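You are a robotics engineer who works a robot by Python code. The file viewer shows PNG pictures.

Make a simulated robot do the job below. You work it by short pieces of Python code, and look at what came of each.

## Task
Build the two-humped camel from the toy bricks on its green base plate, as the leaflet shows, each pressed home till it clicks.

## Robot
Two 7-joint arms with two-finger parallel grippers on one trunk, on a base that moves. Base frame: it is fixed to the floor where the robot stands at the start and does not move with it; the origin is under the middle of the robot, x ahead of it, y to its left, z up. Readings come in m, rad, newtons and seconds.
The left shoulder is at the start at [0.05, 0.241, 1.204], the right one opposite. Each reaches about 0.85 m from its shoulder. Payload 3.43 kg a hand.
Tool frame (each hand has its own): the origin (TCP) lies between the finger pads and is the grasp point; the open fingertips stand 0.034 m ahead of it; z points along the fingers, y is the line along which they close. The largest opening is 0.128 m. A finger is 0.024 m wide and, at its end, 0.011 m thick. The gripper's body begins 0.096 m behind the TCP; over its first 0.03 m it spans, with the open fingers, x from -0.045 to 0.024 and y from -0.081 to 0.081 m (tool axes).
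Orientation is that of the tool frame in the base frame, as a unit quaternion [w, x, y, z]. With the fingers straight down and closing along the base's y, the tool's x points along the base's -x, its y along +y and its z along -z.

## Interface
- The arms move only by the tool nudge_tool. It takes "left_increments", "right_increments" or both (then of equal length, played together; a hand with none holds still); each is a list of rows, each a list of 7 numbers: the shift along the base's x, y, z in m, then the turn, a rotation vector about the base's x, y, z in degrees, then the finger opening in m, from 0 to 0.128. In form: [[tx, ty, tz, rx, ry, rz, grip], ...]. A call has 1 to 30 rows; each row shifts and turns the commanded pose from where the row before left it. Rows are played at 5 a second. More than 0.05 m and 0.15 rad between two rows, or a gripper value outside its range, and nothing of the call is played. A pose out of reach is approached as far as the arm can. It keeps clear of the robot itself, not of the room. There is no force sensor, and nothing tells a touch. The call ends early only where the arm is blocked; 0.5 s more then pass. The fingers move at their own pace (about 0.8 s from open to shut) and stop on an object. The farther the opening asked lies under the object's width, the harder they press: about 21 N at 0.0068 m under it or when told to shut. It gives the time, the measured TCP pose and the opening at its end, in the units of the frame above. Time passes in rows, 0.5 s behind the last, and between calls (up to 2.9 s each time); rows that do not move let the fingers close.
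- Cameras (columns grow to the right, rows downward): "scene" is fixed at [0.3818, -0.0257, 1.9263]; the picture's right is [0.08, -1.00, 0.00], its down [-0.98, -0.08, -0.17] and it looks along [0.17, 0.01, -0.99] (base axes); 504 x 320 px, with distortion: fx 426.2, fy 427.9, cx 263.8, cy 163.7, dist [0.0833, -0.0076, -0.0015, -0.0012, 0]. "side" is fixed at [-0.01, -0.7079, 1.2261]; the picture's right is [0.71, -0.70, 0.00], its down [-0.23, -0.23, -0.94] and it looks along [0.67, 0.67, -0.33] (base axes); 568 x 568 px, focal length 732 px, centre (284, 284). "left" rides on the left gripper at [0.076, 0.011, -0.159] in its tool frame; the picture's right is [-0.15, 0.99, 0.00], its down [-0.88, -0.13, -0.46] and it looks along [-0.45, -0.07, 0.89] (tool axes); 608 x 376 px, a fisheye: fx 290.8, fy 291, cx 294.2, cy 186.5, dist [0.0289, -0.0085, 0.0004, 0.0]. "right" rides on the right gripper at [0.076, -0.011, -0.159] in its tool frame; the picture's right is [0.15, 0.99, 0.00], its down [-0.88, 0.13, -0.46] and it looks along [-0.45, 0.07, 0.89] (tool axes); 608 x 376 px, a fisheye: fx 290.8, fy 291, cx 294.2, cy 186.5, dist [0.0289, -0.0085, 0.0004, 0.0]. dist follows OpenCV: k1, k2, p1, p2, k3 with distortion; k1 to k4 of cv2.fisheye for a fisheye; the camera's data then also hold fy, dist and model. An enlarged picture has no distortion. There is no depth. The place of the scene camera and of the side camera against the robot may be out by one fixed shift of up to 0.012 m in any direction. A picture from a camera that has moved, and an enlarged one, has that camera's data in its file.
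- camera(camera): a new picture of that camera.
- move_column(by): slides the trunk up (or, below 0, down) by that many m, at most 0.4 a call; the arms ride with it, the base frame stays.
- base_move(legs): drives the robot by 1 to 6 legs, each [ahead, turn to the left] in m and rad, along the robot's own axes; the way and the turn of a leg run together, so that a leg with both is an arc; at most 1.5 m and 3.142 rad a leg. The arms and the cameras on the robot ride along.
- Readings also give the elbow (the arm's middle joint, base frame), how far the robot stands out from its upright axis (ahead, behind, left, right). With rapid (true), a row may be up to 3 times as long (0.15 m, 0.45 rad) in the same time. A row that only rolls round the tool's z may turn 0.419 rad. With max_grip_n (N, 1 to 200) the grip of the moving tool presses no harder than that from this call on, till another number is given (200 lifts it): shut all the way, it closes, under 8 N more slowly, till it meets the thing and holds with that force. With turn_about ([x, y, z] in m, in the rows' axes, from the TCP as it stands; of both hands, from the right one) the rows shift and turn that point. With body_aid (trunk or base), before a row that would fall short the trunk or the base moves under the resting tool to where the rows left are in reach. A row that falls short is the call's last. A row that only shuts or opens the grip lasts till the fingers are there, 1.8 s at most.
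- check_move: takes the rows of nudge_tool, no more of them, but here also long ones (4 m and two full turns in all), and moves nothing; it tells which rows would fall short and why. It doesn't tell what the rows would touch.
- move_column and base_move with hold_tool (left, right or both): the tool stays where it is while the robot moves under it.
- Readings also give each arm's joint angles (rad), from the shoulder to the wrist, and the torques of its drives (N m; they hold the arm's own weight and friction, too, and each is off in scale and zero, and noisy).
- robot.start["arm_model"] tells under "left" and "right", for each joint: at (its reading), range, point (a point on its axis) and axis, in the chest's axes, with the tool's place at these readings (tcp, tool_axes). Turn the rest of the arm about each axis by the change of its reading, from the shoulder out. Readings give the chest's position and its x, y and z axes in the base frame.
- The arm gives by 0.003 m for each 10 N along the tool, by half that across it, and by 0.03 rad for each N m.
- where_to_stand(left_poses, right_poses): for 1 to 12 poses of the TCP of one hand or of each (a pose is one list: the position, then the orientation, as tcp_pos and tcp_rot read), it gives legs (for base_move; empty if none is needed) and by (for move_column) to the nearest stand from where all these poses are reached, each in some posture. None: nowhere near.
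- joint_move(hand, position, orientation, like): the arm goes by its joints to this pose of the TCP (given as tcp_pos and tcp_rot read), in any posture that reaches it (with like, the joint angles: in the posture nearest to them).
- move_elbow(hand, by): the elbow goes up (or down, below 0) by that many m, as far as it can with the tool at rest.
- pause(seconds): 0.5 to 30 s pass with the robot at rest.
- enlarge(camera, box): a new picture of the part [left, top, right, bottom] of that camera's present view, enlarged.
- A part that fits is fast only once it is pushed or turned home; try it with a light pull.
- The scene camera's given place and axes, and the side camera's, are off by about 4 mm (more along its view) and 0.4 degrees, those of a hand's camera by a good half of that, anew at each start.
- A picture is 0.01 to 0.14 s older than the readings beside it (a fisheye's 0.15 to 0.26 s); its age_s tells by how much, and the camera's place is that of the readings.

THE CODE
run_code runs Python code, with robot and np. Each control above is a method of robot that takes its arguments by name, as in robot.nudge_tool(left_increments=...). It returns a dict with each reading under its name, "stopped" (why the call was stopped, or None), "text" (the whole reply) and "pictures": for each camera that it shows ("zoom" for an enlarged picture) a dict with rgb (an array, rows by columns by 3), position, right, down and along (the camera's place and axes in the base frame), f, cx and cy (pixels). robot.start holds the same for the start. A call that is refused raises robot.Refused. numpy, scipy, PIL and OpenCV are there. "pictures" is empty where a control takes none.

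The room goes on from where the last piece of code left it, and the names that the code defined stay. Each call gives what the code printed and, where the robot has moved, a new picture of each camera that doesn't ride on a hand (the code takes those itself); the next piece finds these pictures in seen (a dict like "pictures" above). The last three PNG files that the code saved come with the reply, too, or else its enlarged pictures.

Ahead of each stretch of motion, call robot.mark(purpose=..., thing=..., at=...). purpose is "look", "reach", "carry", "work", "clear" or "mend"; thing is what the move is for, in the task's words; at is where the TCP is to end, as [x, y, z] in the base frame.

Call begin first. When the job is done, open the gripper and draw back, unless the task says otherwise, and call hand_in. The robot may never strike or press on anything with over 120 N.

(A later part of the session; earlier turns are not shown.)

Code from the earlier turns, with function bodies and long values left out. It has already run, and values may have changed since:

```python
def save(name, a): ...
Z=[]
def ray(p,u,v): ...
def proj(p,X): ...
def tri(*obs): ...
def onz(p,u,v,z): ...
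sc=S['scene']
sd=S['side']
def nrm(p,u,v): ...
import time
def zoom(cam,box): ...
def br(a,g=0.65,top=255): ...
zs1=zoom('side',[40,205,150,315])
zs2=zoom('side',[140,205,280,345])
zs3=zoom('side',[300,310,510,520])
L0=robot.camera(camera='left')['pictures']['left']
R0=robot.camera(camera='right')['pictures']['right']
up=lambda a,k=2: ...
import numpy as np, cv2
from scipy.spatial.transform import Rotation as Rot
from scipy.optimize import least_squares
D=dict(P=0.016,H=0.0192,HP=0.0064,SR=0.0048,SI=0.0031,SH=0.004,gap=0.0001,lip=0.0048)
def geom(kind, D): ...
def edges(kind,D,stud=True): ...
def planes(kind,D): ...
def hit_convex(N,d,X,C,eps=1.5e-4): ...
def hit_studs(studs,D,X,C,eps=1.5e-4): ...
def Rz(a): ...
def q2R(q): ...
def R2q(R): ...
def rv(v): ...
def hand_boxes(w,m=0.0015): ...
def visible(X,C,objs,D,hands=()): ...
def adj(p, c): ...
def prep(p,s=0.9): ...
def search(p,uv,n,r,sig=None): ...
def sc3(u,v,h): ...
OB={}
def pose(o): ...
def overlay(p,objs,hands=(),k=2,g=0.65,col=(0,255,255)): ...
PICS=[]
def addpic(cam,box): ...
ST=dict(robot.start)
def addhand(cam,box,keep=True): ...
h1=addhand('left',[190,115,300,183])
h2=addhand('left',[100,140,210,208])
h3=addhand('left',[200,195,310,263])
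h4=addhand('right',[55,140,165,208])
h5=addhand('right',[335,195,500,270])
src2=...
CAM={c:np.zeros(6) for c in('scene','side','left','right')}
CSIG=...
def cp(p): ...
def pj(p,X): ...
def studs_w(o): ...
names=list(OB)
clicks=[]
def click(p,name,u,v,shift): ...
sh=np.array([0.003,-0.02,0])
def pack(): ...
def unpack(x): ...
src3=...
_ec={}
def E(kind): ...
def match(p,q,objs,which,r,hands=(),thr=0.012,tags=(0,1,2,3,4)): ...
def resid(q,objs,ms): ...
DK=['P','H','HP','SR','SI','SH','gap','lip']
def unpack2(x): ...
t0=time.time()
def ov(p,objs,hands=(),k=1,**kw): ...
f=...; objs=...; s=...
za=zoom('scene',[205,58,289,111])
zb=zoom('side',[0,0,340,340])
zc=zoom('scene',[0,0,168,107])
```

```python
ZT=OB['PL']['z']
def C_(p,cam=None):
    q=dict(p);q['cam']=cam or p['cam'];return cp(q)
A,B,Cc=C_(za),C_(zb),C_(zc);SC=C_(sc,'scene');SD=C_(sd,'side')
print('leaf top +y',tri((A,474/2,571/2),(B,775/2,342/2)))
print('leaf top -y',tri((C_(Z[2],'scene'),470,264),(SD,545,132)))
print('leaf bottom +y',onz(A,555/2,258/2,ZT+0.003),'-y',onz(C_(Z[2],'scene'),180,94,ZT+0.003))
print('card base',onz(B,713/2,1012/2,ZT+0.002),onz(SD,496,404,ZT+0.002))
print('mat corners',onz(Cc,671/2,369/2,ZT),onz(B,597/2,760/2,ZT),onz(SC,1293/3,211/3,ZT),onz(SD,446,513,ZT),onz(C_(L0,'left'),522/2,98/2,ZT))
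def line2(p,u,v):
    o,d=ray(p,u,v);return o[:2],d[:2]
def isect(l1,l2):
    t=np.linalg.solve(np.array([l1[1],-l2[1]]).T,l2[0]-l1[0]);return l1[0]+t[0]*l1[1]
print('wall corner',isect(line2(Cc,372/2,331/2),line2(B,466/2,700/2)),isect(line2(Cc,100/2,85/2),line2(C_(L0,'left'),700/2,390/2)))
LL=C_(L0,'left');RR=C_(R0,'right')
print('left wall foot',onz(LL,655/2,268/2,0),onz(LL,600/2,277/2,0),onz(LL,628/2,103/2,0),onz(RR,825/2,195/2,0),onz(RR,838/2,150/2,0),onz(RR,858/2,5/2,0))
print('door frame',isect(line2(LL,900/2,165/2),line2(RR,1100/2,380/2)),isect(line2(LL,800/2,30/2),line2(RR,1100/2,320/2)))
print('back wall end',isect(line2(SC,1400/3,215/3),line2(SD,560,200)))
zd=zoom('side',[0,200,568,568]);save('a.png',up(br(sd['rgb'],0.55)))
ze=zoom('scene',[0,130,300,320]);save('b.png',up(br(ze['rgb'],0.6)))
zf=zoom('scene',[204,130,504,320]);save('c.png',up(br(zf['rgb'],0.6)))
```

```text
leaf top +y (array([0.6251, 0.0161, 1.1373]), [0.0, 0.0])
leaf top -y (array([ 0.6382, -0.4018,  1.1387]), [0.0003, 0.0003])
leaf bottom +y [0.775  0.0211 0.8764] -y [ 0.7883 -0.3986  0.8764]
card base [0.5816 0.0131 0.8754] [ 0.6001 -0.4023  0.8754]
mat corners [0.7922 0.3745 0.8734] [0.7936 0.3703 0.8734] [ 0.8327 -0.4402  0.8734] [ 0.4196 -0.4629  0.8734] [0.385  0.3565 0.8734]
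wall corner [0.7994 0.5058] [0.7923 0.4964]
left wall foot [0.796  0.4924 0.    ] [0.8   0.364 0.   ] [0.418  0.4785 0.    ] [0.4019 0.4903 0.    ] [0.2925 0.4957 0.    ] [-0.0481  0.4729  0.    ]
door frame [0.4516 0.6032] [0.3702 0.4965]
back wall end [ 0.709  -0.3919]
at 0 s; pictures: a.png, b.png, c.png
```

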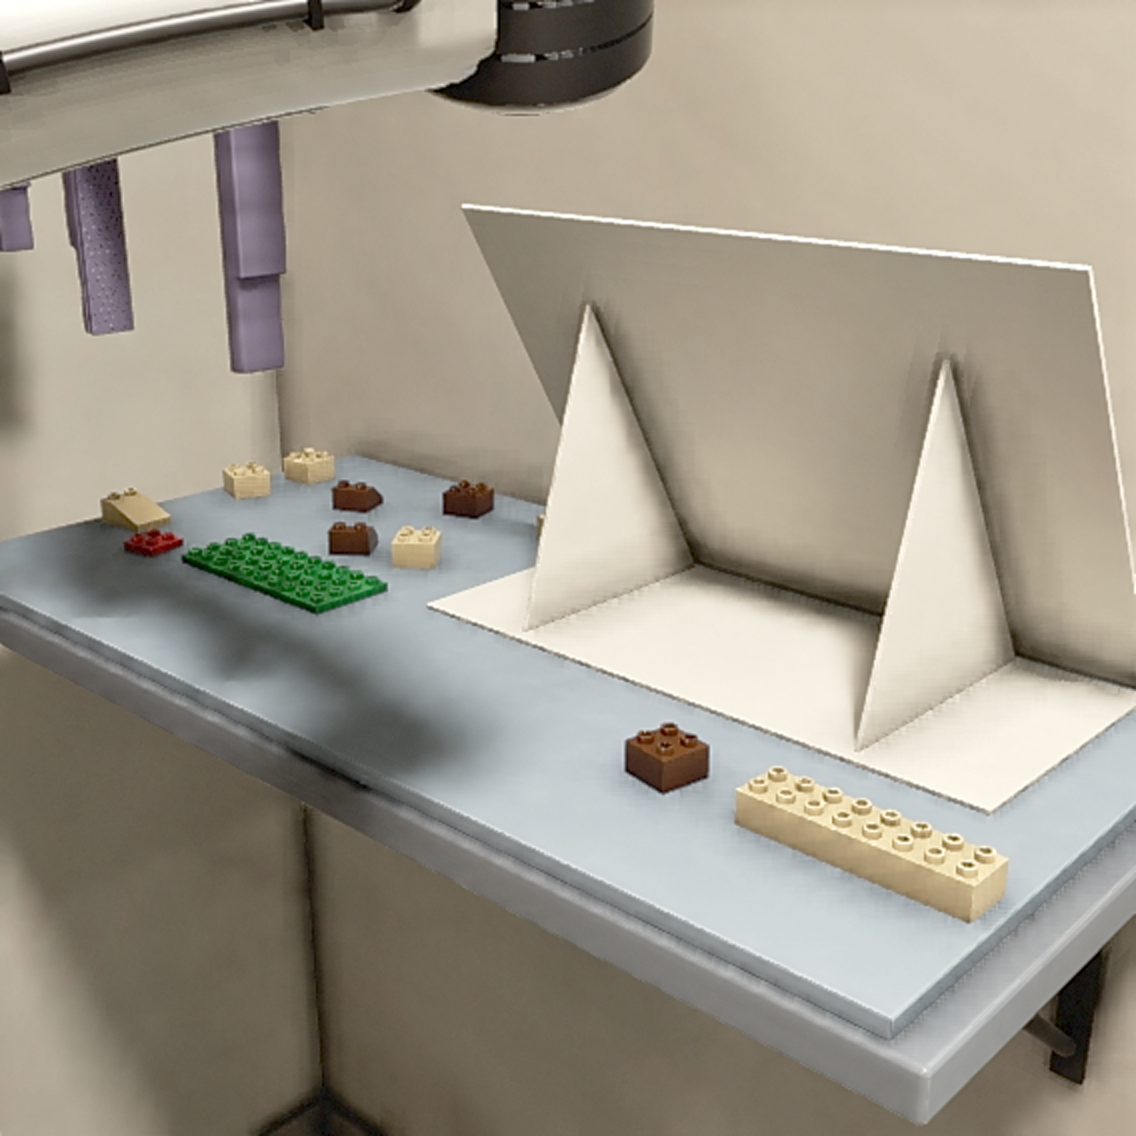

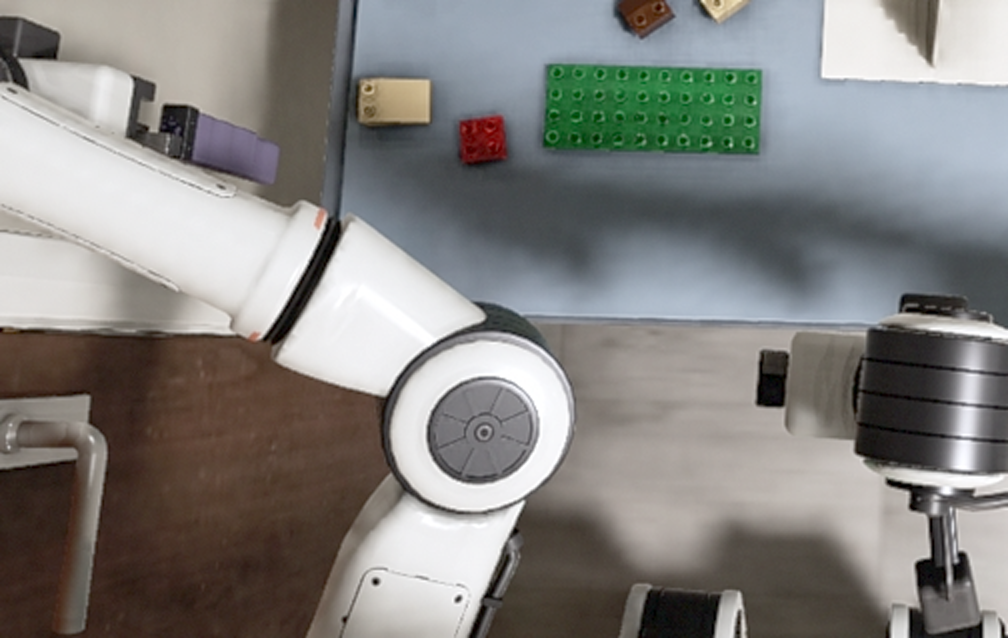

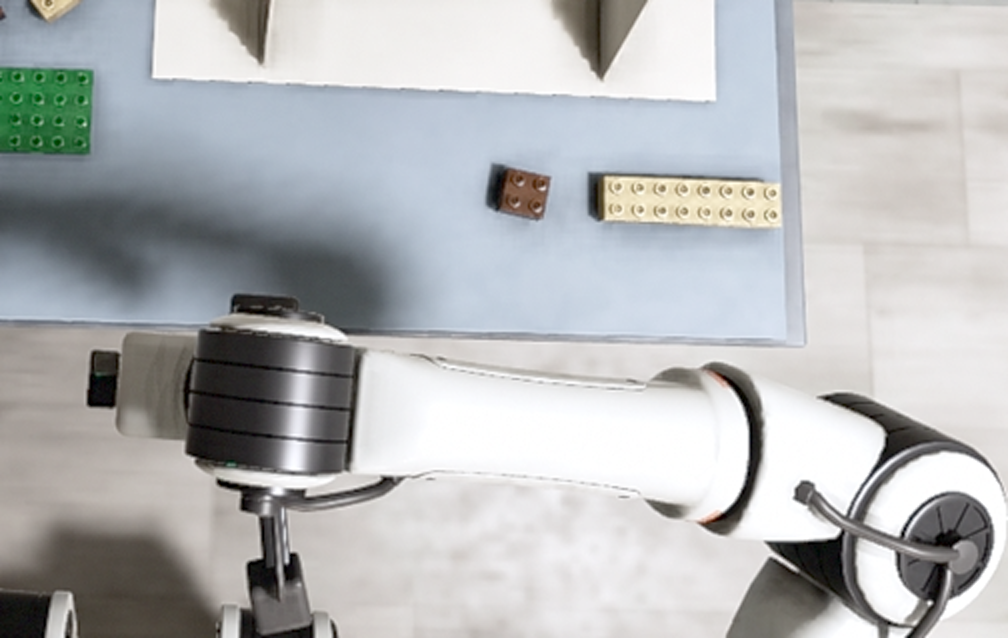

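```python
src4=r'''
AM=robot.start['arm_model']
def fk(hand,q,base=(0,0,0,1.2042)):
    m=AM[hand];R=np.eye(3);t=np.zeros(3);P=[];Ax=[]
    for i in range(7):
        p=np.array(m['point'][i]);a=np.array(m['axis'][i]);a=a/np.linalg.norm(a)
        P.append(R@p+t);Ax.append(R@a)
        Ri=rv(a*(q[i]-m['at'][i]));t=t+R@(p-Ri@p);R=R@Ri
    Rb=Rz(base[2]);tb=np.array([base[0],base[1],base[3]])
    return Rb@R@np.array(m['tool_axes']).T, Rb@(R@np.array(m['tcp'])+t)+tb, np.array(P)@Rb.T+tb, np.array(Ax)@Rb.T
def jac(t,P,Ax): return np.vstack([np.cross(Ax,t-P).T,Ax.T])
def ik(hand,R,t,q0,base,ez=None,it=60):
    q=np.array(q0,float);rg=np.array(AM[hand]['range'])
    for _ in range(it):
        Rc,tc,P,Ax=fk(hand,q,base);e=np.r_[t-tc,Rot.from_matrix(R@Rc.T).as_rotvec()];J=jac(tc,P,Ax)
        if ez is not None:
            e=np.r_[e,0.5*(ez-P[3][2])];J=np.vstack([J,0.5*np.r_[np.cross(Ax[:3],P[3]-P[:3])[:,2],0,0,0,0]])
        dq=J.T@np.linalg.solve(J@J.T+1e-4*np.eye(len(e)),e);dq*=min(1,0.3/(abs(dq).max()+1e-9))
        q=np.clip(q+dq,rg[:,0],rg[:,1])
        if abs(e).max()<1e-5: break
    return q,np.linalg.norm(e[:6]),P
def toolR(psi,tilt=0):
    # psi: azimuth of the tool's x (camera side); tilt>0: the hand leans away from the camera side
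    c,s=np.cos(np.radians(psi)),np.sin(np.radians(psi));R=np.array([[c,s,0],[s,-c,0],[0,0,-1.]])
    return R@rv([0,np.radians(tilt),0])
'''
exec(src4)
print(toolR(180),toolR(0,17))
print('handle',[ (lambda o,d:o+d*(0.48-o[1])/d[1])(*ray(SC,u,v)) for u,v in((26,249),(26,268),(3,259))])
TIP=0.034
def tcp_for(tip,R): return np.array(tip)-R[:,2]*TIP
def o3(n,h=0.007): return np.array([OB[n]['x'],OB[n]['y'],ZT+h])
def slot(c,z): k,R,t=pose(OB['PL']);return t+R@np.array([(c-4.5)*0.016,0,0])+[0,0,z]
tasks=[('B2',o3('B2'),81.3,0),('f',slot(6.5,0.014),92.6,0),('B1',o3('B1'),19.7,17),('r',slot(1.5,0.014),92.6,17),('T3',o3('T3'),130.6,0),('T1',o3('T1'),6.5,10),('BD',o3('BD'),91.9,0),('bd',slot(3.5,0.05),92.6,0),
('RD',o3('RD'),101.7,0),('S2',o3('S2'),39.5,0),('hA',slot(0.5,0.07),92.6,0),('S1',o3('S1'),25.4,0),('hB',slot(4.5,0.07),-87.4,0),('T4',o3('T4'),-180.9,-3),('T2',o3('T2'),-105,0),('HD',o3('HD'),-83.6,0),('hd',slot(7.5,0.14),-87.4,0)]
for base in[(0.068,-0.127,np.radians(-25),1.2042),(0.10,-0.15,np.radians(-15),1.2042)]:
  print(base)
  for n,tip,psi,tl in tasks:
    R=toolR(psi,tl);t=tcp_for(tip,R);line=n.ljust(3)
    for ez in(1.08,1.2):
        q,e,P=ik('left',R,t,[1.0,0.9,-0.9,1.6,1.0,1.5,np.radians(psi+30)],base,ez,150)
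        line+=' | %.3f %s el %s'%(e,np.round(q,2),np.round(P[3],2))
    print(line)
```

```text
[[-1.  0.  0.]
 [ 0.  1.  0.]
 [ 0.  0. -1.]] [[ 0.9563  0.      0.2924]
 [ 0.     -1.      0.    ]
 [ 0.2924  0.     -0.9563]]
handle [array([0.3172, 0.48  , 0.9511]), array([0.2757, 0.48  , 0.9373]), array([0.3005, 0.48  , 1.0286])]
(0.068, -0.127, np.float64(-0.4363323129985824), 1.2042)
B2  | 0.000 [ 1.12  0.32 -1.14  1.61 -2.01  1.84  2.99] el [0.5  0.03 1.08] | 0.086 [ 1.57  0.38 -1.74  1.61 -1.58  1.41  3.  ] el [0.52 0.03 1.2 ]
f   | 0.000 [ 0.01  1.15  0.08  2.09 -1.9   1.85  2.51] el [0.35 0.32 1.08] | 0.000 [ 1.39  1.55 -1.55  2.09 -1.65  1.43  2.6 ] el [0.37 0.34 1.2 ]
B1  | 1.345 [0.11 1.14 0.09 2.26 2.86 1.94 1.3 ] el [0.37 0.31 1.08] | 1.579 [ 1.75  1.65 -1.76  2.51  2.86  1.63  1.66] el [0.34 0.35 1.2 ]
r   | 1.541 [0.42 1.08 0.02 2.51 2.86 2.01 2.1 ] el [0.4  0.28 1.08] | 1.956 [ 1.31  1.38 -0.87  2.51  2.86  2.01  2.42] el [0.41 0.31 1.2 ]
T3  | 0.019 [ 0.51  1.08 -0.34  1.72 -1.97  1.83  3.  ] el [0.41 0.28 1.08] | 0.112 [ 1.56  1.33 -1.73  1.72 -1.6   1.41  3.  ] el [0.43 0.3  1.2 ]
T1  | 0.000 [ 0.21  1.12  0.27  1.21 -2.2   1.66  0.08] el [0.38 0.31 1.08] | 0.000 [ 1.54  1.54 -1.73  1.21 -1.54  1.22  0.22] el [0.37 0.34 1.2 ]
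BD  | 0.000 [ 1.11 -0.14 -0.95  1.05 -2.33  1.85  2.97] el [ 0.44 -0.1   1.08] | 0.121 [ 1.57 -0.04 -1.77  1.05 -1.47  1.4   3.  ] el [ 0.48 -0.09  1.2 ]
bd  | 0.000 [-0.17  1.14  0.43  2.08 -1.85  1.98  2.38] el [0.33 0.33 1.08] | 0.000 [ 1.67  1.69 -1.7   2.08 -1.6   1.55  2.44] el [0.33 0.36 1.2 ]
RD  | 0.000 [-0.74  0.99  0.93  2.01 -1.92  1.83  2.17] el [0.24 0.35 1.08] | 0.000 [ 1.58  1.97 -1.75  2.01 -1.65  1.41  2.26] el [0.25 0.38 1.2 ]
S2  | 0.000 [ 0.2   1.14 -0.02  1.77 -1.96  1.83  1.32] el [0.38 0.31 1.08] | 0.000 [ 1.54  1.48 -1.7   1.77 -1.61  1.41  1.41] el [0.39 0.33 1.2 ]
hA  | 0.044 [-0.31  1.11  0.68  2.03 -1.84  2.01  2.22] el [0.31 0.34 1.08] | 0.000 [ 1.64  1.8  -1.6   2.03 -1.57  1.62  2.28] el [0.3  0.37 1.2 ]
S1  | 0.000 [ 0.44  1.08 -0.05  1.31 -2.13  1.84  0.66] el [0.4  0.28 1.08] | 0.000 [ 1.56  1.41 -1.73  1.31 -1.53  1.4   0.78] el [0.41 0.31 1.2 ]
hB  | 0.043 [-0.    1.14  0.33  2.09 -1.82  2.01 -0.7 ] el [0.35 0.32 1.08] | 0.000 [ 1.77  1.65 -1.73  2.09 -1.56  1.62 -0.65] el [0.34 0.35 1.2 ]
T4  | 0.000 [ 0.92  0.79 -0.54  1.19 -2.23  1.8  -2.65] el [0.48 0.18 1.08] | 0.000 [ 1.57  0.98 -1.75  1.19 -1.54  1.36 -2.51] el [0.49 0.21 1.2 ]
T2  | 0.000 [ 0.06  1.13  0.4   1.28 -2.15  1.84 -1.84] el [0.36 0.32 1.08] | 0.000 [ 1.64  1.61 -1.81  1.28 -1.52  1.4  -1.72] el [0.35 0.35 1.2 ]
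HD  | 0.000 [-0.7   1.    0.98  1.78 -1.96  1.83 -1.3 ] el [0.25 0.35 1.08] | 0.000 [ 1.58  1.97 -1.75  1.78 -1.61  1.41 -1.21] el [0.25 0.38 1.2 ]
hd  | 0.410 [ 0.63  1.    0.03  2.06 -1.72  2.01 -0.48] el [0.43 0.26 1.08] | 0.000 [ 1.25  1.47 -0.96  2.07 -1.46  1.85 -0.48] el [0.39 0.33 1.2 ]
(0.1, -0.15, np.float64(-0.2617993877991494), 1.2042)
B2  | 0.000 [ 1.13  0.17 -1.21  1.6  -2.01  1.84  2.98] el [0.49 0.03 1.08] | 0.071 [ 1.57  0.21 -1.74  1.6  -1.58  1.41  3.  ] el [0.52 0.03 1.2 ]
f   | 0.000 [ 0.4   1.11 -0.34  2.08 -1.9   1.85  2.5 ] el [0.35 0.32 1.08] | 0.000 [ 1.55  1.37 -1.71  2.08 -1.65  1.43  2.59] el [0.37 0.34 1.2 ]
B1  | 1.339 [ 0.48  1.08 -0.31  2.24  2.86  1.94  1.29] el [0.36 0.31 1.08] | 1.579 [ 1.41  1.47 -1.42  2.51  2.86  1.62  1.65] el [0.34 0.35 1.2 ]
r   | 1.542 [ 0.66  0.99 -0.27  2.51  2.86  2.01  2.11] el [0.4  0.29 1.08] | 1.948 [ 1.42  1.24 -1.02  2.51  2.86  2.01  2.46] el [0.4  0.32 1.2 ]
T3  | 0.007 [ 0.75  0.97 -0.62  1.7  -1.98  1.83  3.  ] el [0.41 0.27 1.08] | 0.100 [ 1.56  1.14 -1.73  1.7  -1.6   1.41  3.  ] el [0.42 0.3  1.2 ]
T1  | 0.000 [ 0.55  1.04 -0.09  1.18 -2.22  1.66  0.07] el [0.38 0.3  1.08] | 0.000 [ 1.57  1.35 -1.77  1.18 -1.53  1.22  0.21] el [0.37 0.34 1.2 ]
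BD  | 0.000 [ 1.09 -0.3  -1.01  1.04 -2.35  1.85  2.95] el [ 0.44 -0.1   1.08] | 0.105 [ 1.57 -0.21 -1.77  1.03 -1.47  1.4   3.  ] el [ 0.48 -0.09  1.2 ]
bd  | 0.000 [ 0.24  1.13 -0.01  2.06 -1.86  1.98  2.37] el [0.33 0.33 1.08] | 0.000 [ 1.39  1.51 -1.42  2.06 -1.6   1.55  2.43] el [0.33 0.36 1.2 ]
RD  | 0.000 [-0.47  1.1   0.62  2.   -1.92  1.83  2.17] el [0.24 0.35 1.08] | 0.000 [ 1.58  1.78 -1.76  2.   -1.65  1.41  2.26] el [0.25 0.38 1.2 ]
S2  | 0.000 [ 0.55  1.07 -0.4   1.75 -1.97  1.83  1.31] el [0.37 0.3  1.08] | 0.000 [ 1.56  1.3  -1.73  1.75 -1.6   1.41  1.4 ] el [0.39 0.33 1.2 ]
hA  | 0.045 [ 0.09  1.13  0.25  2.01 -1.85  2.01  2.22] el [0.31 0.34 1.08] | 0.000 [ 1.93  1.62 -1.88  2.01 -1.57  1.62  2.28] el [0.3  0.37 1.2 ]
S1  | 0.000 [ 0.71  0.97 -0.34  1.28 -2.15  1.84  0.65] el [0.4  0.28 1.08] | 0.000 [ 1.56  1.22 -1.74  1.28 -1.52  1.4   0.77] el [0.41 0.31 1.2 ]
hB  | 0.043 [ 0.38  1.1  -0.09  2.08 -1.83  2.01 -0.71] el [0.35 0.32 1.08] | 0.000 [ 1.41  1.47 -1.37  2.08 -1.57  1.62 -0.66] el [0.34 0.35 1.2 ]
T4  | 0.000 [ 1.01  0.63 -0.65  1.16 -2.25  1.8  -2.67] el [0.47 0.18 1.08] | 0.000 [ 1.57  0.79 -1.76  1.16 -1.53  1.36 -2.52] el [0.49 0.21 1.2 ]
T2  | 0.000 [ 0.44  1.08 -0.    1.26 -2.16  1.85 -1.85] el [0.36 0.31 1.08] | 0.000 [ 1.56  1.42 -1.73  1.26 -1.52  1.4  -1.73] el [0.35 0.35 1.2 ]
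HD  | 0.000 [-0.41  1.1   0.66  1.76 -1.96  1.83 -1.3 ] el [0.25 0.35 1.08] | 0.000 [ 1.58  1.78 -1.75  1.76 -1.61  1.41 -1.21] el [0.25 0.38 1.2 ]
hd  | 0.412 [ 0.82  0.88 -0.2   2.05 -1.74  2.01 -0.5 ] el [0.43 0.26 1.08] | 0.000 [ 1.45  1.29 -1.17  2.05 -1.46  1.85 -0.49] el [0.39 0.33 1.2 ]
at 0 s; pictures: none, as the robot has not moved
```

```python
def boxpts(b):
    x0,x1,y0,y1,z0,z1=b;P=[]
    for s in np.linspace(0,1,9):
        for a in(0,1):
            for c in(0,1):
                P+=[[x0+(x1-x0)*s,(y0,y1)[a],(z0,z1)[c]],[(x0,x1)[a],y0+(y1-y0)*s,(z0,z1)[c]],[(x0,x1)[a],(y0,y1)[c],z0+(z1-z0)*s]]
    return np.array(P)
def draw(im,q,X,k,col=(0,255,255)):
    for u,w in (pj(q,X)+0.5)*k-0.5:
        if abs(u)<1e4 and abs(w)<1e4: cv2.circle(im,(int(round(u*8)),int(round(w*8))),10,col,-1,cv2.LINE_AA,3)
    return im
z1=zoom('scene',[215,210,389,320]);z1.update(cam='scene',half=1)
z2=zoom('side',[20,90,170,240]);z2.update(cam='side',half=1)
z3=zoom('scene',[0,125,100,188]);z3.update(cam='scene',half=1)
Rr,tr=q2R(ST['right_tcp_rot']),np.array(ST['right_tcp_pos']);Rl,tl=q2R(ST['left_tcp_rot']),np.array(ST['left_tcp_pos'])
HB=[(-0.045,0.024,-0.081,0.081,-0.126,-0.096),(0.055,0.10,-0.027,0.005,-0.2,-0.15)]
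FB=[(-0.012,0.012,s*0.064,s*0.075,-0.012,0.034) for s in(1,-1)]
im=up(br(z1['rgb'])).copy();draw(im,cp(z1),np.vstack([boxpts(b) for b in HB])@Rr.T+tr,2);save('a.png',im)
im=up(br(z2['rgb'])).copy();draw(im,cp(z2),np.vstack([boxpts(b) for b in FB])@Rr.T+tr,2);save('b.png',im)
im=up(br(z3['rgb'])).copy();draw(im,cp(z3),np.vstack([boxpts(b) for b in HB[:1]+FB])@Rl.T+tl,2);save('c.png',im)
```

```text
at 0 s; pictures: a.png, b.png, c.png
```

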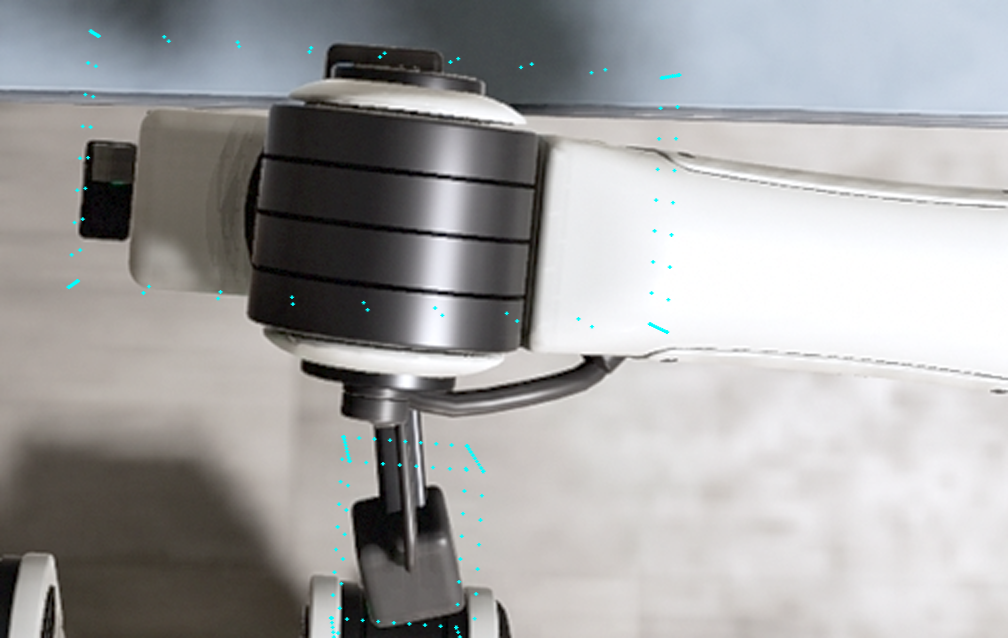

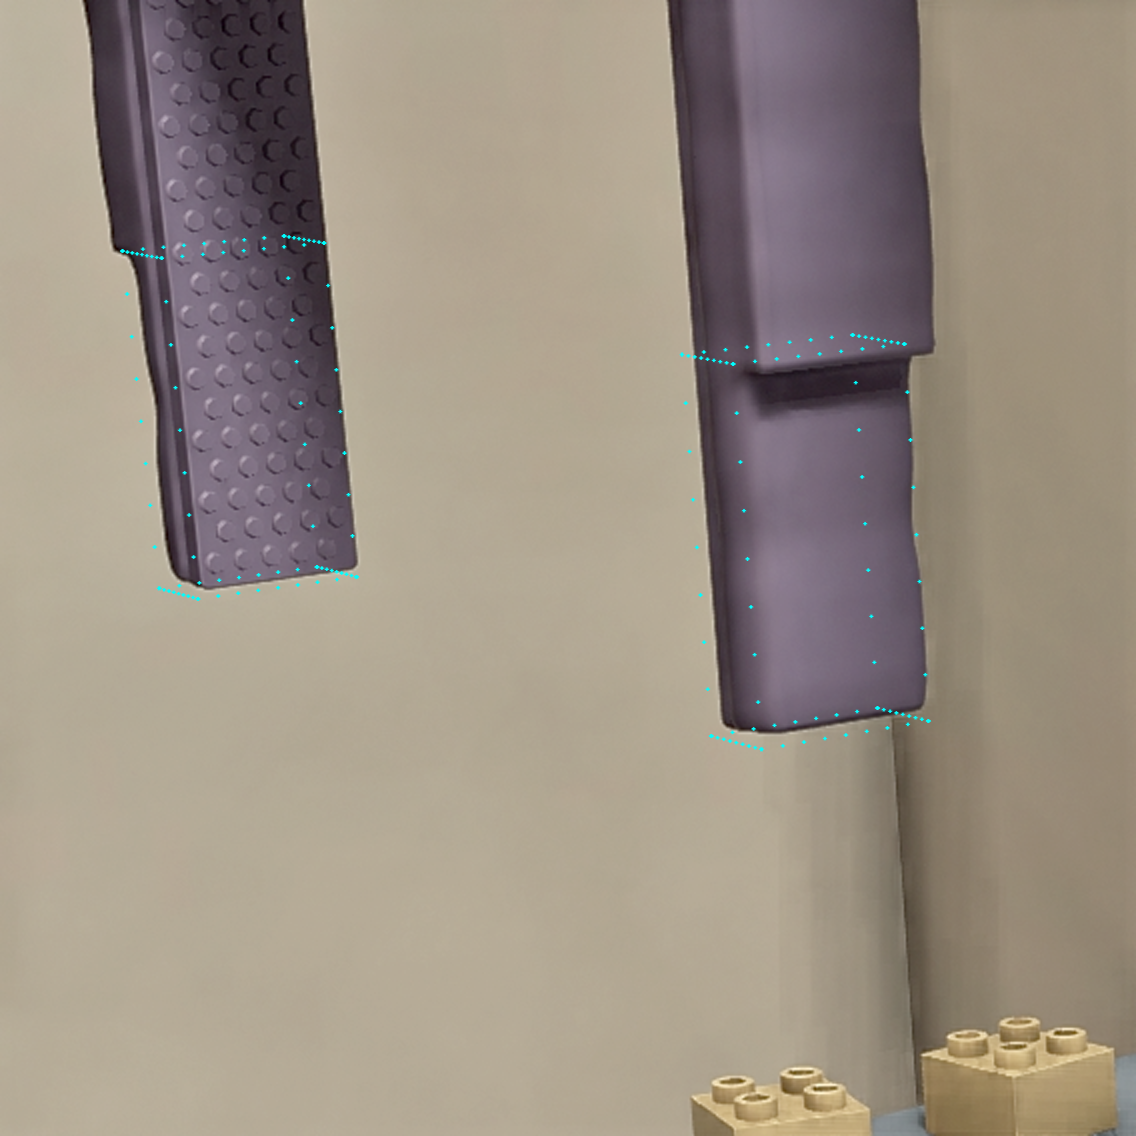

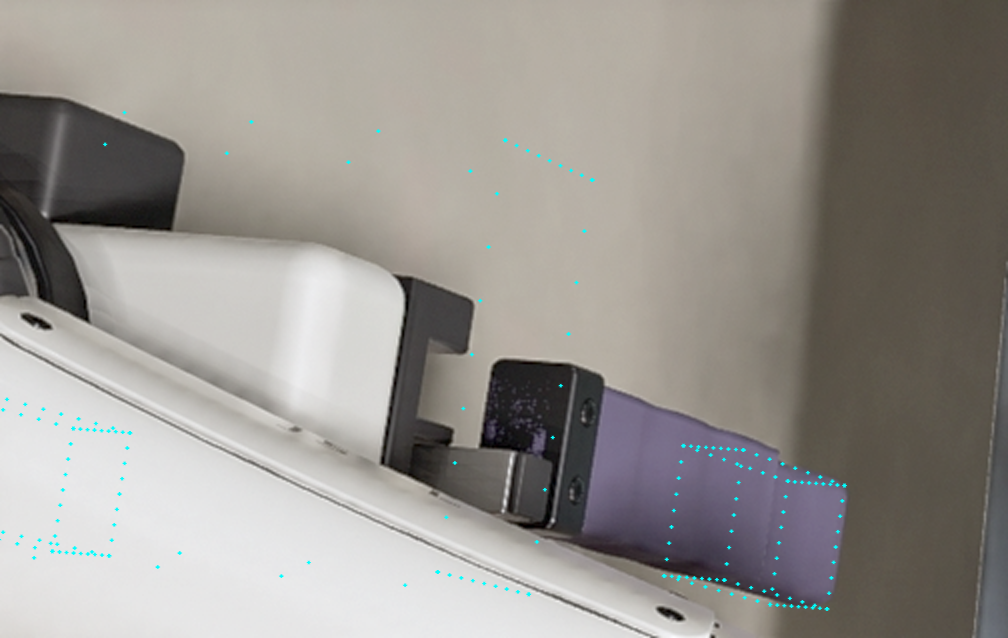

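```python
src5=r'''
def handpts(w,hand='left'):
    sg=1 if hand=='left' else -1
    B=[(-0.024,0.024,-0.068,0.068,-0.16,-0.10),(-0.045,-0.024,-0.017,0.017,-0.17,-0.11),(0.055,0.10,sg*0.011-0.016,sg*0.011+0.016,-0.2,-0.15),(-0.016,0.016,-w/2-0.018,w/2+0.018,-0.11,-0.09)]
    F=[(-0.012,0.012,s*w/2,s*(w/2+0.011),-0.012,0.034) for s in(1,-1)]+[(-0.014,0.014,s*w/2,s*(w/2+0.016),-0.096,-0.012) for s in(1,-1)]
    return np.vstack([boxpts(b) for b in B]),np.vstack([boxpts(b) for b in F])
LQ=np.array([[0.775,0.0211,0.8764],[0.6251,0.0161,1.1373],[0.7883,-0.3986,0.8764]])
def d_leaf(X):
    u=LQ[1]-LQ[0];v=LQ[2]-LQ[0];Y=X-LQ[0]
    a=np.clip(Y@u/(u@u),0,1);b=np.clip(Y@v/(v@v),0,1);d=np.linalg.norm(Y-a[:,None]*u-b[:,None]*v,axis=1)
    lo=np.array([0.585,-0.34,0.87]);hi=np.array([0.66,-0.05,1.09]);  # props, coarse
    x0=0.59+(X[:,2]-0.875).clip(0,0.21)*0.3;dx=np.maximum(x0-X[:,0],0)+np.maximum(X[:,0]-0.66,0)
    d2=np.sqrt(dx**2+(np.maximum(lo[1]-X[:,1],0)+np.maximum(X[:,1]-hi[1],0))**2+np.maximum(X[:,2]-1.09,0)**2)
    return np.minimum(d,d2)
def d_back(X): return 0.795+0.048*(0.5-X[:,1])-X[:,0]
def d_left(X):
    d=0.468+0.04*X[:,0]-X[:,1];d=np.where(X[:,0]<0.42,np.minimum(d,0.472-X[:,1]),d)
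    h=np.linalg.norm(np.maximum(np.array([0.12,0.41,0.9])-X,0)+np.maximum(X-np.array([0.33,0.5,1.08]),0),axis=1)
    return np.minimum(d,h)
def d_table(X): return np.linalg.norm(np.maximum(np.array([0.375,-0.48,0.82])-X,0)+np.maximum(X-np.array([0.84,0.39,0.874]),0),axis=1)
def clear_tool(R,t,w):
    Bp,Fp=handpts(w);X=Bp@R.T+t;F=Fp@R.T+t;Wp=np.array([[0,0,-0.19],[0,0,-0.236]])@R.T+t
    return {n:(round(float(min(f(X).min(),f(Wp).min()-0.052)),3),round(float(f(F).min()),3)) for n,f in(('leaf',d_leaf),('back',d_back),('left',d_left))}
def clear_arm(hand,q,base,w=0.06):
    R,t,P,Ax=fk(hand,q,base);Bp,Fp=handpts(w,hand);X=np.vstack([Bp,Fp])@R.T+t
    s=np.linspace(0,1,9)[:,None];Aa=np.vstack([P[1]+(P[3]-P[1])*s,P[3]+(P[5]-P[3])*s]);rad=np.r_[np.full(10,0.06),np.full(7,0.045),0.052]
    return np.array([min(f(X).min(),(f(Aa)-rad).min()) for f in(d_leaf,d_back,d_left,d_table)]),t,P
'''
exec(src5)
BASE=(0.068,-0.127,np.radians(-25),1.2042)
for n,psi,tls in[('B1',199.7,(0,-5,-10)),('T4',179.1,(0,-3,-6)),('T1',186.5,(0,)),('T3',130.6,(0,-5)),('T3',220.6,(0,)),('S1',205.4,(0,)),('S2',219.5,(0,)),('T2',75,(0,)),('T2',165,(0,)),('HD',96.4,(0,)),('B2',81.3,(0,)),('B2',261.3,(0,)),('BD',91.9,(0,))]:
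    for tl_ in tls:
        R=toolR(psi,tl_);t=tcp_for(o3(n),R)
        q,e,P=ik('left',R,t,[1.0,0.9,-0.9,1.6,1.1,-1.7,np.radians(psi-180+40)],BASE,1.12,150)
        print(n,psi,tl_,clear_tool(R,t,0.042),'%.3f'%e,np.round(q,2),np.round(P[3],2),np.round(clear_arm('left',q,BASE,0.042)[0],3))
for psi in(92.6,272.6):
  for c,z in((6.5,0.014),(1.5,0.014),(0.5,0.07),(7.5,0.14)):
    R=toolR(psi);t=tcp_for(slot(c,z),R);q,e,P=ik('left',R,t,[1.0,0.9,-0.9,1.6,1.1,-1.7,np.radians(psi-180+40)],BASE,1.15,150)
    print(c,psi,'%.3f'%e,np.round(q,2),np.round(P[3],2),np.round(clear_arm('left',q,BASE,0.042)[0],3))
```

```text
B1 199.7 0 {'leaf': (0.082, 0.1), 'back': (0.012, 0.04), 'left': (0.266, 0.299)} 0.000 [ 0.97  1.03 -0.73  1.09  1.16 -1.7   0.68] [0.46 0.24 1.12] [0.082 0.012 0.156 0.006]
B1 199.7 -5 {'leaf': (0.073, 0.098), 'back': (0.028, 0.043), 'left': (0.27, 0.3)} 0.000 [ 0.9   1.09 -0.72  1.24  1.16 -1.63  0.77] [0.45 0.26 1.12] [0.073 0.028 0.134 0.005]
B1 199.7 -10 {'leaf': (0.065, 0.095), 'back': (0.04, 0.043), 'left': (0.274, 0.302)} 0.000 [ 0.82  1.15 -0.69  1.37  1.12 -1.56  0.85] [0.43 0.27 1.12] [0.065 0.04  0.116 0.004]
T4 179.1 0 {'leaf': (0.027, 0.001), 'back': (0.011, 0.047), 'left': (0.376, 0.408)} 0.000 [ 1.11  0.86 -0.9   1.1   1.17 -1.7   0.53] [0.49 0.19 1.12] [0.001 0.011 0.209 0.006]
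T4 179.1 -3 {'leaf': (0.021, 0.0), 'back': (0.023, 0.049), 'left': (0.376, 0.408)} 0.000 [ 1.08  0.91 -0.91  1.19  1.17 -1.65  0.58] [0.48 0.21 1.12] [0.    0.025 0.196 0.006]
T4 179.1 -6 {'leaf': (0.014, 0.001), 'back': (0.032, 0.049), 'left': (0.375, 0.407)} 0.000 [ 1.06  0.95 -0.92  1.28  1.17 -1.6   0.63] [0.48 0.22 1.12] [0.001 0.032 0.184 0.005]
T1 186.5 0 {'leaf': (0.246, 0.278), 'back': (0.036, 0.072), 'left': (0.092, 0.124)} 0.000 [ 0.68  1.18 -0.27  0.89  1.05 -1.71  0.02] [0.42 0.29 1.12] [0.246 0.036 0.092 0.006]
T3 130.6 0 {'leaf': (0.025, 0.076), 'back': (0.107, 0.137), 'left': (0.305, 0.366)} 0.000 [ 0.67  1.21 -0.63  1.72  1.3  -1.69 -0.07] [0.42 0.29 1.12] [0.027 0.107 0.091 0.006]
T3 130.6 -5 {'leaf': (0.041, 0.087), 'back': (0.114, 0.14), 'left': (0.289, 0.358)} 0.000 [ 0.49  1.25 -0.45  1.78  1.32 -1.6  -0.08] [0.4  0.31 1.12] [0.044 0.114 0.07  0.005]
T3 220.6 0 {'leaf': (0.008, 0.055), 'back': (0.115, 0.142), 'left': (0.332, 0.363)} 0.000 [ 0.67  1.21 -0.63  1.72  1.3  -1.69  1.5 ] [0.42 0.29 1.12] [0.008 0.115 0.091 0.006]
S1 205.4 0 {'leaf': (0.146, 0.178), 'back': (0.063, 0.088), 'left': (0.188, 0.22)} 0.000 [ 0.52  1.24 -0.33  1.31  1.23 -1.69  0.74] [0.4  0.3  1.12] [0.146 0.063 0.074 0.006]
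S2 219.5 0 {'leaf': (0.065, 0.108), 'back': (0.129, 0.156), 'left': (0.275, 0.306)} 0.000 [ 0.25  1.28 -0.19  1.77  1.31 -1.69  1.37] [0.38 0.32 1.12] [0.065 0.129 0.049 0.006]
T2 75 0 {'leaf': (0.267, 0.295), 'back': (0.08, 0.113), 'left': (0.061, 0.134)} 0.000 [-0.09  1.28  0.32  1.28  1.23 -1.69 -1.77] [0.35 0.34 1.12] [0.269 0.08  0.026 0.006]
T2 165 0 {'leaf': (0.247, 0.281), 'back': (0.1, 0.127), 'left': (0.086, 0.119)} 0.000 [-0.09  1.28  0.32  1.28  1.23 -1.69 -0.2 ] [0.35 0.34 1.12] [0.247 0.1   0.026 0.006]
HD 96.4 0 {'leaf': (0.268, 0.315), 'back': (0.194, 0.226), 'left': (0.063, 0.148)} 0.000 [-0.95  1.08  1.07  1.78  1.31 -1.69 -1.25] [0.24 0.37 1.12] [ 0.268  0.194 -0.002  0.006]
B2 81.3 0 {'leaf': (0.046, 0.044), 'back': (0.246, 0.278), 'left': (0.606, 0.671)} 0.000 [ 1.27  0.37 -1.34  1.61  1.29 -1.69 -0.1 ] [0.51 0.04 1.12] [0.044 0.245 0.302 0.006]
B2 261.3 0 {'leaf': (0.046, 0.044), 'back': (0.246, 0.278), 'left': (0.646, 0.671)} 0.044 [ 1.27  0.37 -1.34  1.61  1.29 -1.69  3.  ] [0.51 0.04 1.12] [0.043 0.245 0.302 0.006]
BD 91.9 0 {'leaf': (0.051, 0.053), 'back': (0.252, 0.283), 'left': (0.716, 0.795)} 0.000 [ 1.27 -0.06 -1.25  1.05  1.14 -1.7  -0.07] [ 0.47 -0.09  1.12] [0.051 0.252 0.302 0.006]
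6.5 92.6 0.000 [-0.    1.4  -0.06  2.09  1.39 -1.61 -0.57] [0.36 0.34 1.15] [0.065 0.195 0.045 0.013]
1.5 92.6 0.000 [-0.86  1.3   0.83  2.04  1.4  -1.61 -0.82] [0.31 0.36 1.15] [0.134 0.195 0.024 0.013]
0.5 92.6 0.000 [-0.85  1.29  1.02  2.03  1.47 -1.79 -0.87] [0.3  0.36 1.15] [0.152 0.195 0.024 0.069]
7.5 92.6 0.024 [ 0.66  1.31 -0.26  2.07  1.59 -2.01 -0.47] [0.4  0.31 1.15] [0.05  0.194 0.08  0.139]
6.5 272.6 0.000 [-0.    1.4  -0.06  2.09  1.39 -1.61  2.58] [0.36 0.34 1.15] [0.065 0.195 0.045 0.013]
1.5 272.6 0.000 [-0.86  1.3   0.83  2.04  1.4  -1.61  2.32] [0.31 0.36 1.15] [0.098 0.195 0.024 0.013]
0.5 272.6 0.000 [-0.85  1.29  1.02  2.03  1.47 -1.79  2.27] [0.3  0.36 1.15] [0.109 0.195 0.024 0.069]
7.5 272.6 0.024 [ 0.66  1.31 -0.26  2.07  1.59 -2.01  2.67] [0.4  0.31 1.15] [0.05  0.194 0.08  0.139]
at 0 s; pictures: none, as the robot has not moved
```

```python
from scipy.optimize import minimize
B0=(0,0,0,1.2042);BASE=(0.066,-0.174,np.radians(-20),1.2042);hd=np.arctan2(BASE[1],BASE[0]);dist=np.hypot(*BASE[:2]);print(np.degrees(hd),dist)
q0=np.array(AM['left']['at'])
Rg=toolR(81.3);tg=np.array([0.49,-0.24,1.01])
qg,e,P=ik('left',Rg,tg,[1.27,0.37,-1.34,1.61,1.29,-1.69,-0.1],BASE,1.15,200);print(qg,e,P[3])
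bases=[(0,0,h,1.2042) for h in np.linspace(0,hd,8)]+[(BASE[0],BASE[1],h,1.2042) for h in np.linspace(hd,BASE[2],6)]
def evalq(qt,verbose=False):
    c1=[clear_arm('left',q0+(qt-q0)*s,B0,0.1) for s in np.linspace(0,1,8)]
    c2=[clear_arm('left',qt,b) for b in bases]
    c3=[clear_arm('left',qt+(qg-qt)*s,BASE) for s in np.linspace(0,1,10)]
    T1=np.array([c[1] for c in c1]);T3=np.array([c[1] for c in c3])
    u=T3[-1]-T3[0];a=np.clip((T3-T3[0])@u/(u@u),0,1);dev=np.linalg.norm(T3-T3[0]-a[:,None]*u,axis=1).max()
    m1=min(c[0].min()-0.015*i for i,c in enumerate(c1[:4]));m1b=min(c[0].min() for c in c1[4:]);m2=min(c[0].min() for c in c2);m3=min(c[0].min() for c in c3)
    L=np.linalg.norm(np.diff(T1,axis=0),axis=1).sum()+np.linalg.norm(np.diff(T3,axis=0),axis=1).sum()
    if verbose:
        print('dev',dev,'clear',m1,m1b,m2,m3,'L',L)
        for c in c1+c3: print(c[0],c[1],c[2][3],c[2][5])
    rg=np.array(AM['left']['range'])
    return L+0.05*(np.linalg.norm(qt-q0)+np.linalg.norm(qg-qt))+30*(max(0,dev-0.14)+max(0,-0.005-m1)+max(0,0.06-m1b)+max(0,0.07-m2)+max(0,0.06-m3))+10*np.maximum(rg[:,0]+0.2-qt,0).sum()+10*np.maximum(qt-rg[:,1]+0.2,0).sum()+10*max(0,0.45-qt[5])
t0=time.time();best=[]
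for x0 in([0.7,0,0.4,2.0,1.4,0.6,1.2],[1.2,-0.1,0.8,1.9,1.4,1.0,1.4]):
    s=minimize(evalq,x0,method='Nelder-Mead',options=dict(maxfev=450,initial_simplex=np.vstack([x0,np.array(x0)+0.25*np.eye(7)])));best.append((s.fun,s.x));print(s.fun,s.x,time.time()-t0)
qt=min(best,key=lambda b:b[0])[1];evalq(qt,True)
```

```text
-69.22774531795417 0.18609674903124987
[ 1.3558  0.433  -1.181   1.8224  1.448  -1.9044 -0.0433] 9.253832832765215e-07 [0.5012 0.0447 1.15  ]
2.473738908861664 [ 1.2358 -0.2014 -2.0014  1.5328  2.338   1.5966 -0.4424] 30.258139848709106
2.999989540374383 [ 1.9901 -0.2006 -1.9815  1.9466  2.3091  1.545   2.8012] 70.96973943710327
dev 0.13383520834124701 clear -0.018722942644246662 0.07061609580756349 0.07061609580756349 0.06572499902203213 L 1.6672899364527753
[0.2656 0.2818 0.0247 0.2206] [0.4663 0.393  1.1286] [0.3451 0.1496 1.2362] [0.4663 0.393  1.3646]
[ 0.262   0.2701 -0.0037  0.293 ] [0.4887 0.4226 1.2454] [0.3466 0.1513 1.2258] [0.4404 0.3232 1.454 ]
[0.2579 0.2396 0.0527 0.2795] [0.5042 0.3852 1.3648] [0.347  0.1504 1.2124] [0.4154 0.2122 1.4986]
[0.254  0.2252 0.1525 0.2624] [0.5148 0.2823 1.4518] [0.3463 0.1485 1.1951] [0.3917 0.0837 1.4852]
[0.2519 0.2255 0.1596 0.2415] [0.5194 0.1341 1.475 ] [0.3445 0.1473 1.1739] [ 0.3671 -0.0349  1.4121]
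[0.226  0.2398 0.1579 0.2177] [ 0.5141 -0.0235  1.4166] [0.3414 0.1483 1.1496] [ 0.3387 -0.1177  1.2899]
[0.1332 0.267  0.1558 0.1926] [ 0.4946 -0.1481  1.2798] [0.3367 0.1528 1.1237] [ 0.3049 -0.1458  1.1394]
[0.1224 0.3045 0.1526 0.0706] [ 0.4597 -0.2025  1.0895] [0.3307 0.1613 1.0977] [ 0.2674 -0.1113  0.9876]
[0.1418 0.3336 0.3346 0.0834] [ 0.4287 -0.5215  1.0895] [ 0.4319 -0.1355  1.0977] [ 0.2792 -0.37    0.9876]
[0.1277 0.3196 0.3346 0.0994] [ 0.3983 -0.5653  1.103 ] [ 0.445  -0.1183  1.1016] [ 0.3049 -0.3687  1.0117]
[0.1145 0.3068 0.3346 0.1043] [ 0.3606 -0.5874  1.1098] [ 0.457  -0.1002  1.106 ] [ 0.3314 -0.3647  1.0374]
[0.1024 0.2951 0.3346 0.1071] [ 0.3256 -0.5877  1.1049] [ 0.4678 -0.0813  1.1111] [ 0.3582 -0.3575  1.0646]
[0.0917 0.2848 0.3346 0.1162] [ 0.3034 -0.5683  1.0863] [ 0.4772 -0.0617  1.1167] [ 0.3848 -0.3469  1.093 ]
[0.0824 0.2758 0.3346 0.1254] [ 0.3021 -0.5318  1.057 ] [ 0.4852 -0.0414  1.1227] [ 0.4104 -0.3326  1.1225]
[0.0748 0.2684 0.3346 0.1198] [ 0.3254 -0.4801  1.0246] [ 0.4916 -0.0205  1.1291] [ 0.4344 -0.3147  1.1529]
[0.069  0.2625 0.3346 0.0839] [ 0.3713 -0.4139  0.9996] [0.4965 0.0009 1.1359] [ 0.4561 -0.2932  1.1838]
[0.0657 0.2582 0.3326 0.0781] [ 0.4308 -0.3334  0.9925] [0.4997 0.0227 1.1429] [ 0.4749 -0.2682  1.215 ]
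[0.0678 0.2557 0.3229 0.102 ] [ 0.49 -0.24  1.01] [0.5012 0.0447 1.15  ] [ 0.49  -0.24   1.246]
at 0 s; pictures: none, as the robot has not moved
```

```python
for qt in ([0.15,0.1,-0.1,2.25,1.0,0.45,1.3],[0.3,0.0,-0.2,2.2,1.45,0.45,1.0]):
    print(evalq(np.array(qt),True))
```

```text
dev 0.2734031940773388 clear -0.22110755312900326 -0.13552739695580485 -0.028019085058198577 0.005285627550926625 L 1.4714398160181492
[0.2656 0.2818 0.0247 0.2206] [0.4663 0.393  1.1286] [0.3451 0.1496 1.2362] [0.4663 0.393  1.3646]
[ 0.256   0.2978 -0.0909  0.1933] [0.4185 0.4934 1.1132] [0.3504 0.1676 1.1751] [0.4497 0.4054 1.33  ]
[ 0.2709  0.313  -0.1606  0.1815] [0.3665 0.5642 1.1447] [0.3417 0.1853 1.1132] [0.4347 0.401  1.3009]
[ 0.308   0.3259 -0.1761  0.1283] [0.3349 0.5916 1.2098] [0.3191 0.2027 1.0538] [0.4228 0.3816 1.2721]
[ 0.342   0.3385 -0.1355  0.096 ] [0.3368 0.5701 1.2823] [0.2833 0.2198 1.0002] [0.4116 0.3506 1.2386]
[ 0.3266  0.3468 -0.0829  0.1012] [0.3688 0.5031 1.3335] [0.2359 0.2367 0.9554] [0.3965 0.3117 1.1983]
[0.3068 0.3247 0.0111 0.1366] [0.4123 0.4022 1.3433] [0.1791 0.2534 0.922 ] [0.3715 0.2695 1.1525]
[0.2755 0.2975 0.08   0.1539] [0.4421 0.2833 1.308 ] [0.1158 0.2701 0.902 ] [0.3325 0.2284 1.1063]
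[0.0751 0.1989 0.3098 0.0514] [ 0.5783 -0.059   1.308 ] [0.2672 0.0402 0.902 ] [ 0.4565 -0.0731  1.1063]
[0.0825 0.21   0.3146 0.019 ] [ 0.5774 -0.1681  1.3266] [0.3071 0.0353 0.9144] [ 0.4643 -0.1038  1.1297]
[0.0941 0.2467 0.3166 0.0053] [ 0.5502 -0.2704  1.3247] [0.3447 0.0313 0.9318] [ 0.4679 -0.1324  1.152 ]
[0.1051 0.291  0.3181 0.02  ] [ 0.5083 -0.3542  1.2976] [0.3793 0.0284 0.954 ] [ 0.4685 -0.1584  1.1721]
[0.1124 0.3061 0.319  0.0462] [ 0.4656 -0.4103  1.2468] [0.4105 0.0269 0.9802] [ 0.4678 -0.1814  1.1894]
[0.116  0.3094 0.3198 0.076 ] [ 0.4344 -0.4335  1.1802] [0.4377 0.0269 1.01  ] [ 0.4672 -0.201   1.2039]
[0.1151 0.297  0.3205 0.1086] [ 0.4228 -0.4232  1.1104] [0.4606 0.0286 1.0426] [ 0.4682 -0.217   1.2159]
[0.0988 0.2785 0.3212 0.1342] [ 0.432  -0.3826  1.0514] [0.4789 0.0321 1.0773] [ 0.4719 -0.2291  1.2261]
[0.0765 0.2647 0.322  0.1021] [ 0.4574 -0.3185  1.0154] [0.4925 0.0375 1.1133] [ 0.4791 -0.2369  1.2358]
[0.0678 0.2557 0.3229 0.102 ] [ 0.49 -0.24  1.01] [0.5012 0.0447 1.15  ] [ 0.49  -0.24   1.246]
22.705417298453597
dev 0.30847681233626323 clear -0.20468325159964268 -0.12063941020195135 -0.013839313950529869 0.0089690186047654 L 1.4845430033296712
[0.2656 0.2818 0.0247 0.2206] [0.4663 0.393  1.1286] [0.3451 0.1496 1.2362] [0.4663 0.393  1.3646]
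[ 0.2552  0.297  -0.069   0.2009] [0.4406 0.4848 1.1231] [0.3498 0.1631 1.1819] [0.4509 0.3968 1.3419]
[ 0.2639  0.3096 -0.1467  0.1947] [0.4135 0.5512 1.1566] [0.3437 0.1762 1.1267] [0.439  0.3844 1.3216]
[ 0.2909  0.3194 -0.1597  0.1447] [0.4016 0.5776 1.2172] [0.3266 0.1888 1.0728] [0.4304 0.358  1.2987]
[ 0.3156  0.323  -0.1206  0.1069] [0.4127 0.5561 1.2837] [0.2987 0.2011 1.0225] [0.4223 0.3208 1.2691]
[ 0.299   0.2978 -0.0727  0.0943] [0.4422 0.4876 1.3324] [0.2609 0.2132 0.9778] [0.4097 0.2768 1.2312]
[0.2721 0.2654 0.0376 0.1142] [0.4735 0.3813 1.3467] [0.2142 0.2252 0.941 ] [0.3873 0.2307 1.1869]
[0.234  0.2623 0.1114 0.145 ] [0.4846 0.2538 1.3235] [0.1604 0.2371 0.9139] [0.3511 0.1866 1.1408]
[0.0858 0.1762 0.3284 0.0269] [ 0.6082 -0.1012  1.3235] [ 0.2978 -0.006   0.9139] [ 0.4597 -0.1187  1.1408]
[0.1126 0.2265 0.3287 0.009 ] [ 0.5704 -0.2074  1.3619] [ 0.3329 -0.0052  0.9286] [ 0.4613 -0.1438  1.1625]
[0.1239 0.2928 0.3289 0.014 ] [ 0.5143 -0.3023  1.367 ] [ 0.3658 -0.0034  0.9474] [ 0.4605 -0.1668  1.1814]
[0.1308 0.3173 0.3291 0.0357] [ 0.455  -0.377   1.3373] [ 0.396  -0.0006  0.9697] [ 0.4587 -0.1872  1.1971]
[0.1371 0.3196 0.3293 0.0612] [ 0.4069 -0.4248  1.2787] [0.423  0.0033 0.9952] [ 0.4572 -0.2048  1.2095]
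[0.1317 0.3121 0.3287 0.0893] [ 0.3807 -0.4419  1.2028] [0.4465 0.0087 1.0233] [ 0.4574 -0.2193  1.2191]
[0.1196 0.292  0.3276 0.1195] [ 0.3807 -0.4279  1.1246] [0.4663 0.0154 1.0535] [ 0.4602 -0.2304  1.2265]
[0.0925 0.2758 0.326  0.1415] [ 0.4048 -0.3853  1.0592] [0.482  0.0237 1.085 ] [ 0.4665 -0.2378  1.2328]
[0.074  0.2637 0.3244 0.1046] [ 0.445  -0.32    1.0187] [0.4937 0.0335 1.1174] [ 0.4764 -0.2411  1.2389]
[0.0678 0.2557 0.3229 0.102 ] [ 0.49 -0.24  1.01] [0.5012 0.0447 1.15  ] [ 0.49  -0.24   1.246]
22.28320588102633
at 0 s; pictures: none, as the robot has not moved
```

```python
_hp={}
_handpts=handpts
def handpts(w,hand='left'):
    k=(round(w,3),hand)
    if k not in _hp: a,b=_handpts(w,hand);_hp[k]=(a,b)
    return _hp[k]
def eval2(x,verbose=False):
    qt,qe=x[:7],x[7:]
    c2=[clear_arm('left',qt,b) for b in bases[::2]]
    c3=[clear_arm('left',qt+(qe-qt)*s,BASE) for s in np.linspace(0,1,8)]
    T3=np.array([c[1] for c in c3]);u=T3[-1]-T3[0];a=np.clip((T3-T3[0])@u/(u@u),0,1);dev=np.linalg.norm(T3-T3[0]-a[:,None]*u,axis=1).max()
    m2=min(c[0].min() for c in c2);m3=min(c[0].min() for c in c3)
    Ra,ta,_,_=fk('left',qt,B0);Re,te,Pe,_=fk('left',qe,BASE)
    ang=lambda A,B: Rot.from_matrix(A@B.T).magnitude()
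    L=np.linalg.norm(ta-[0.466,0.393,1.128])+0.15*ang(Ra,toolR(180))+np.linalg.norm(np.diff(T3,axis=0),axis=1).sum()+1.2*np.linalg.norm(te-tg)+0.2*ang(Re,Rg)
    if verbose:
        print('dev',dev,'clear',m2,m3,'L',L,'travel',ta,Ra[:,2],np.degrees(ang(Ra,toolR(180))),'end',te,Re[:,2],np.degrees(ang(Re,Rg)))
        for c in c3: print(c[0],c[1],c[2][3],c[2][5])
    return L+0.05*(np.linalg.norm(qt-q0)+np.linalg.norm(qe-qt)+np.linalg.norm(qg-qe))+200*(max(0,dev-0.15)**2+max(0,0.075-m2)**2+max(0,0.07-m3)**2)
bd=[(0,1.7),(-0.3,0.6),(-0.1,1.2),(1.2,2.3),(0.8,2.2),(0.4,1.2),(-1,2.4)]+[(0.8,1.6),(0,0.8),(-1.5,-0.9),(1.2,2.2),(0.8,2.0),(-1.9,-0.9),(-1,1)]
x0=np.r_[[0.8,-0.1,0.3,2.1,1.5,0.5,1.3],qg+[0,0,0,0,0,0.5,0]]
s=minimize(eval2,x0,method='SLSQP',bounds=bd,options=dict(maxiter=60,eps=1e-3));print(s.fun,s.x);eval2(s.x,True);xs=s.x
```

```text
2.25910136369052 [ 0.     -0.3    -0.1     2.203   0.8     0.4     1.6986  1.4896  0.     -0.9     1.2272  1.2998 -1.7981 -0.1865]
dev 0.1569581542921409 clear 0.06925858133453694 0.03522386847842757 L 1.6411133514647358 travel [0.466  0.2738 1.2269] [0.6078 0.4355 0.664 ] 164.52784193972397 end [ 0.5256 -0.4187  1.1326] [-0.0305 -0.3596 -0.9326] 21.46068267591671
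[0.0676 0.1846 0.3346 0.09  ] [ 0.5975 -0.0761  1.2269] [ 0.1822 -0.0592  0.9087] [ 0.4276 -0.1236  1.0702]
[0.0621 0.183  0.3346 0.0737] [ 0.6148 -0.2269  1.2699] [ 0.2444 -0.0706  0.9164] [ 0.4548 -0.1735  1.1049]
[0.0868 0.2285 0.3346 0.0352] [ 0.5815 -0.3666  1.2934] [ 0.304  -0.0809  0.9374] [ 0.4727 -0.2198  1.1439]
[0.1028 0.2839 0.3346 0.0383] [ 0.5251 -0.4719  1.2802] [ 0.3584 -0.0891  0.9709] [ 0.4842 -0.2605  1.1835]
[0.1025 0.2879 0.3346 0.0813] [ 0.4788 -0.5291  1.2338] [ 0.4051 -0.0943  1.0153] [ 0.4932 -0.2938  1.2223]
[0.1065 0.2778 0.3346 0.1346] [ 0.4652 -0.5349  1.1757] [ 0.4422 -0.0957  1.0686] [ 0.5034 -0.3183  1.2613]
[0.0864 0.2603 0.3346 0.1942] [ 0.4863 -0.4943  1.1347] [ 0.4679 -0.0929  1.1282] [ 0.5168 -0.3322  1.3035]
[0.0655 0.2354 0.3346 0.2225] [ 0.5256 -0.4187  1.1326] [ 0.4814 -0.0853  1.1915] [ 0.5328 -0.3339  1.3526]
at 0 s; pictures: none, as the robot has not moved
```

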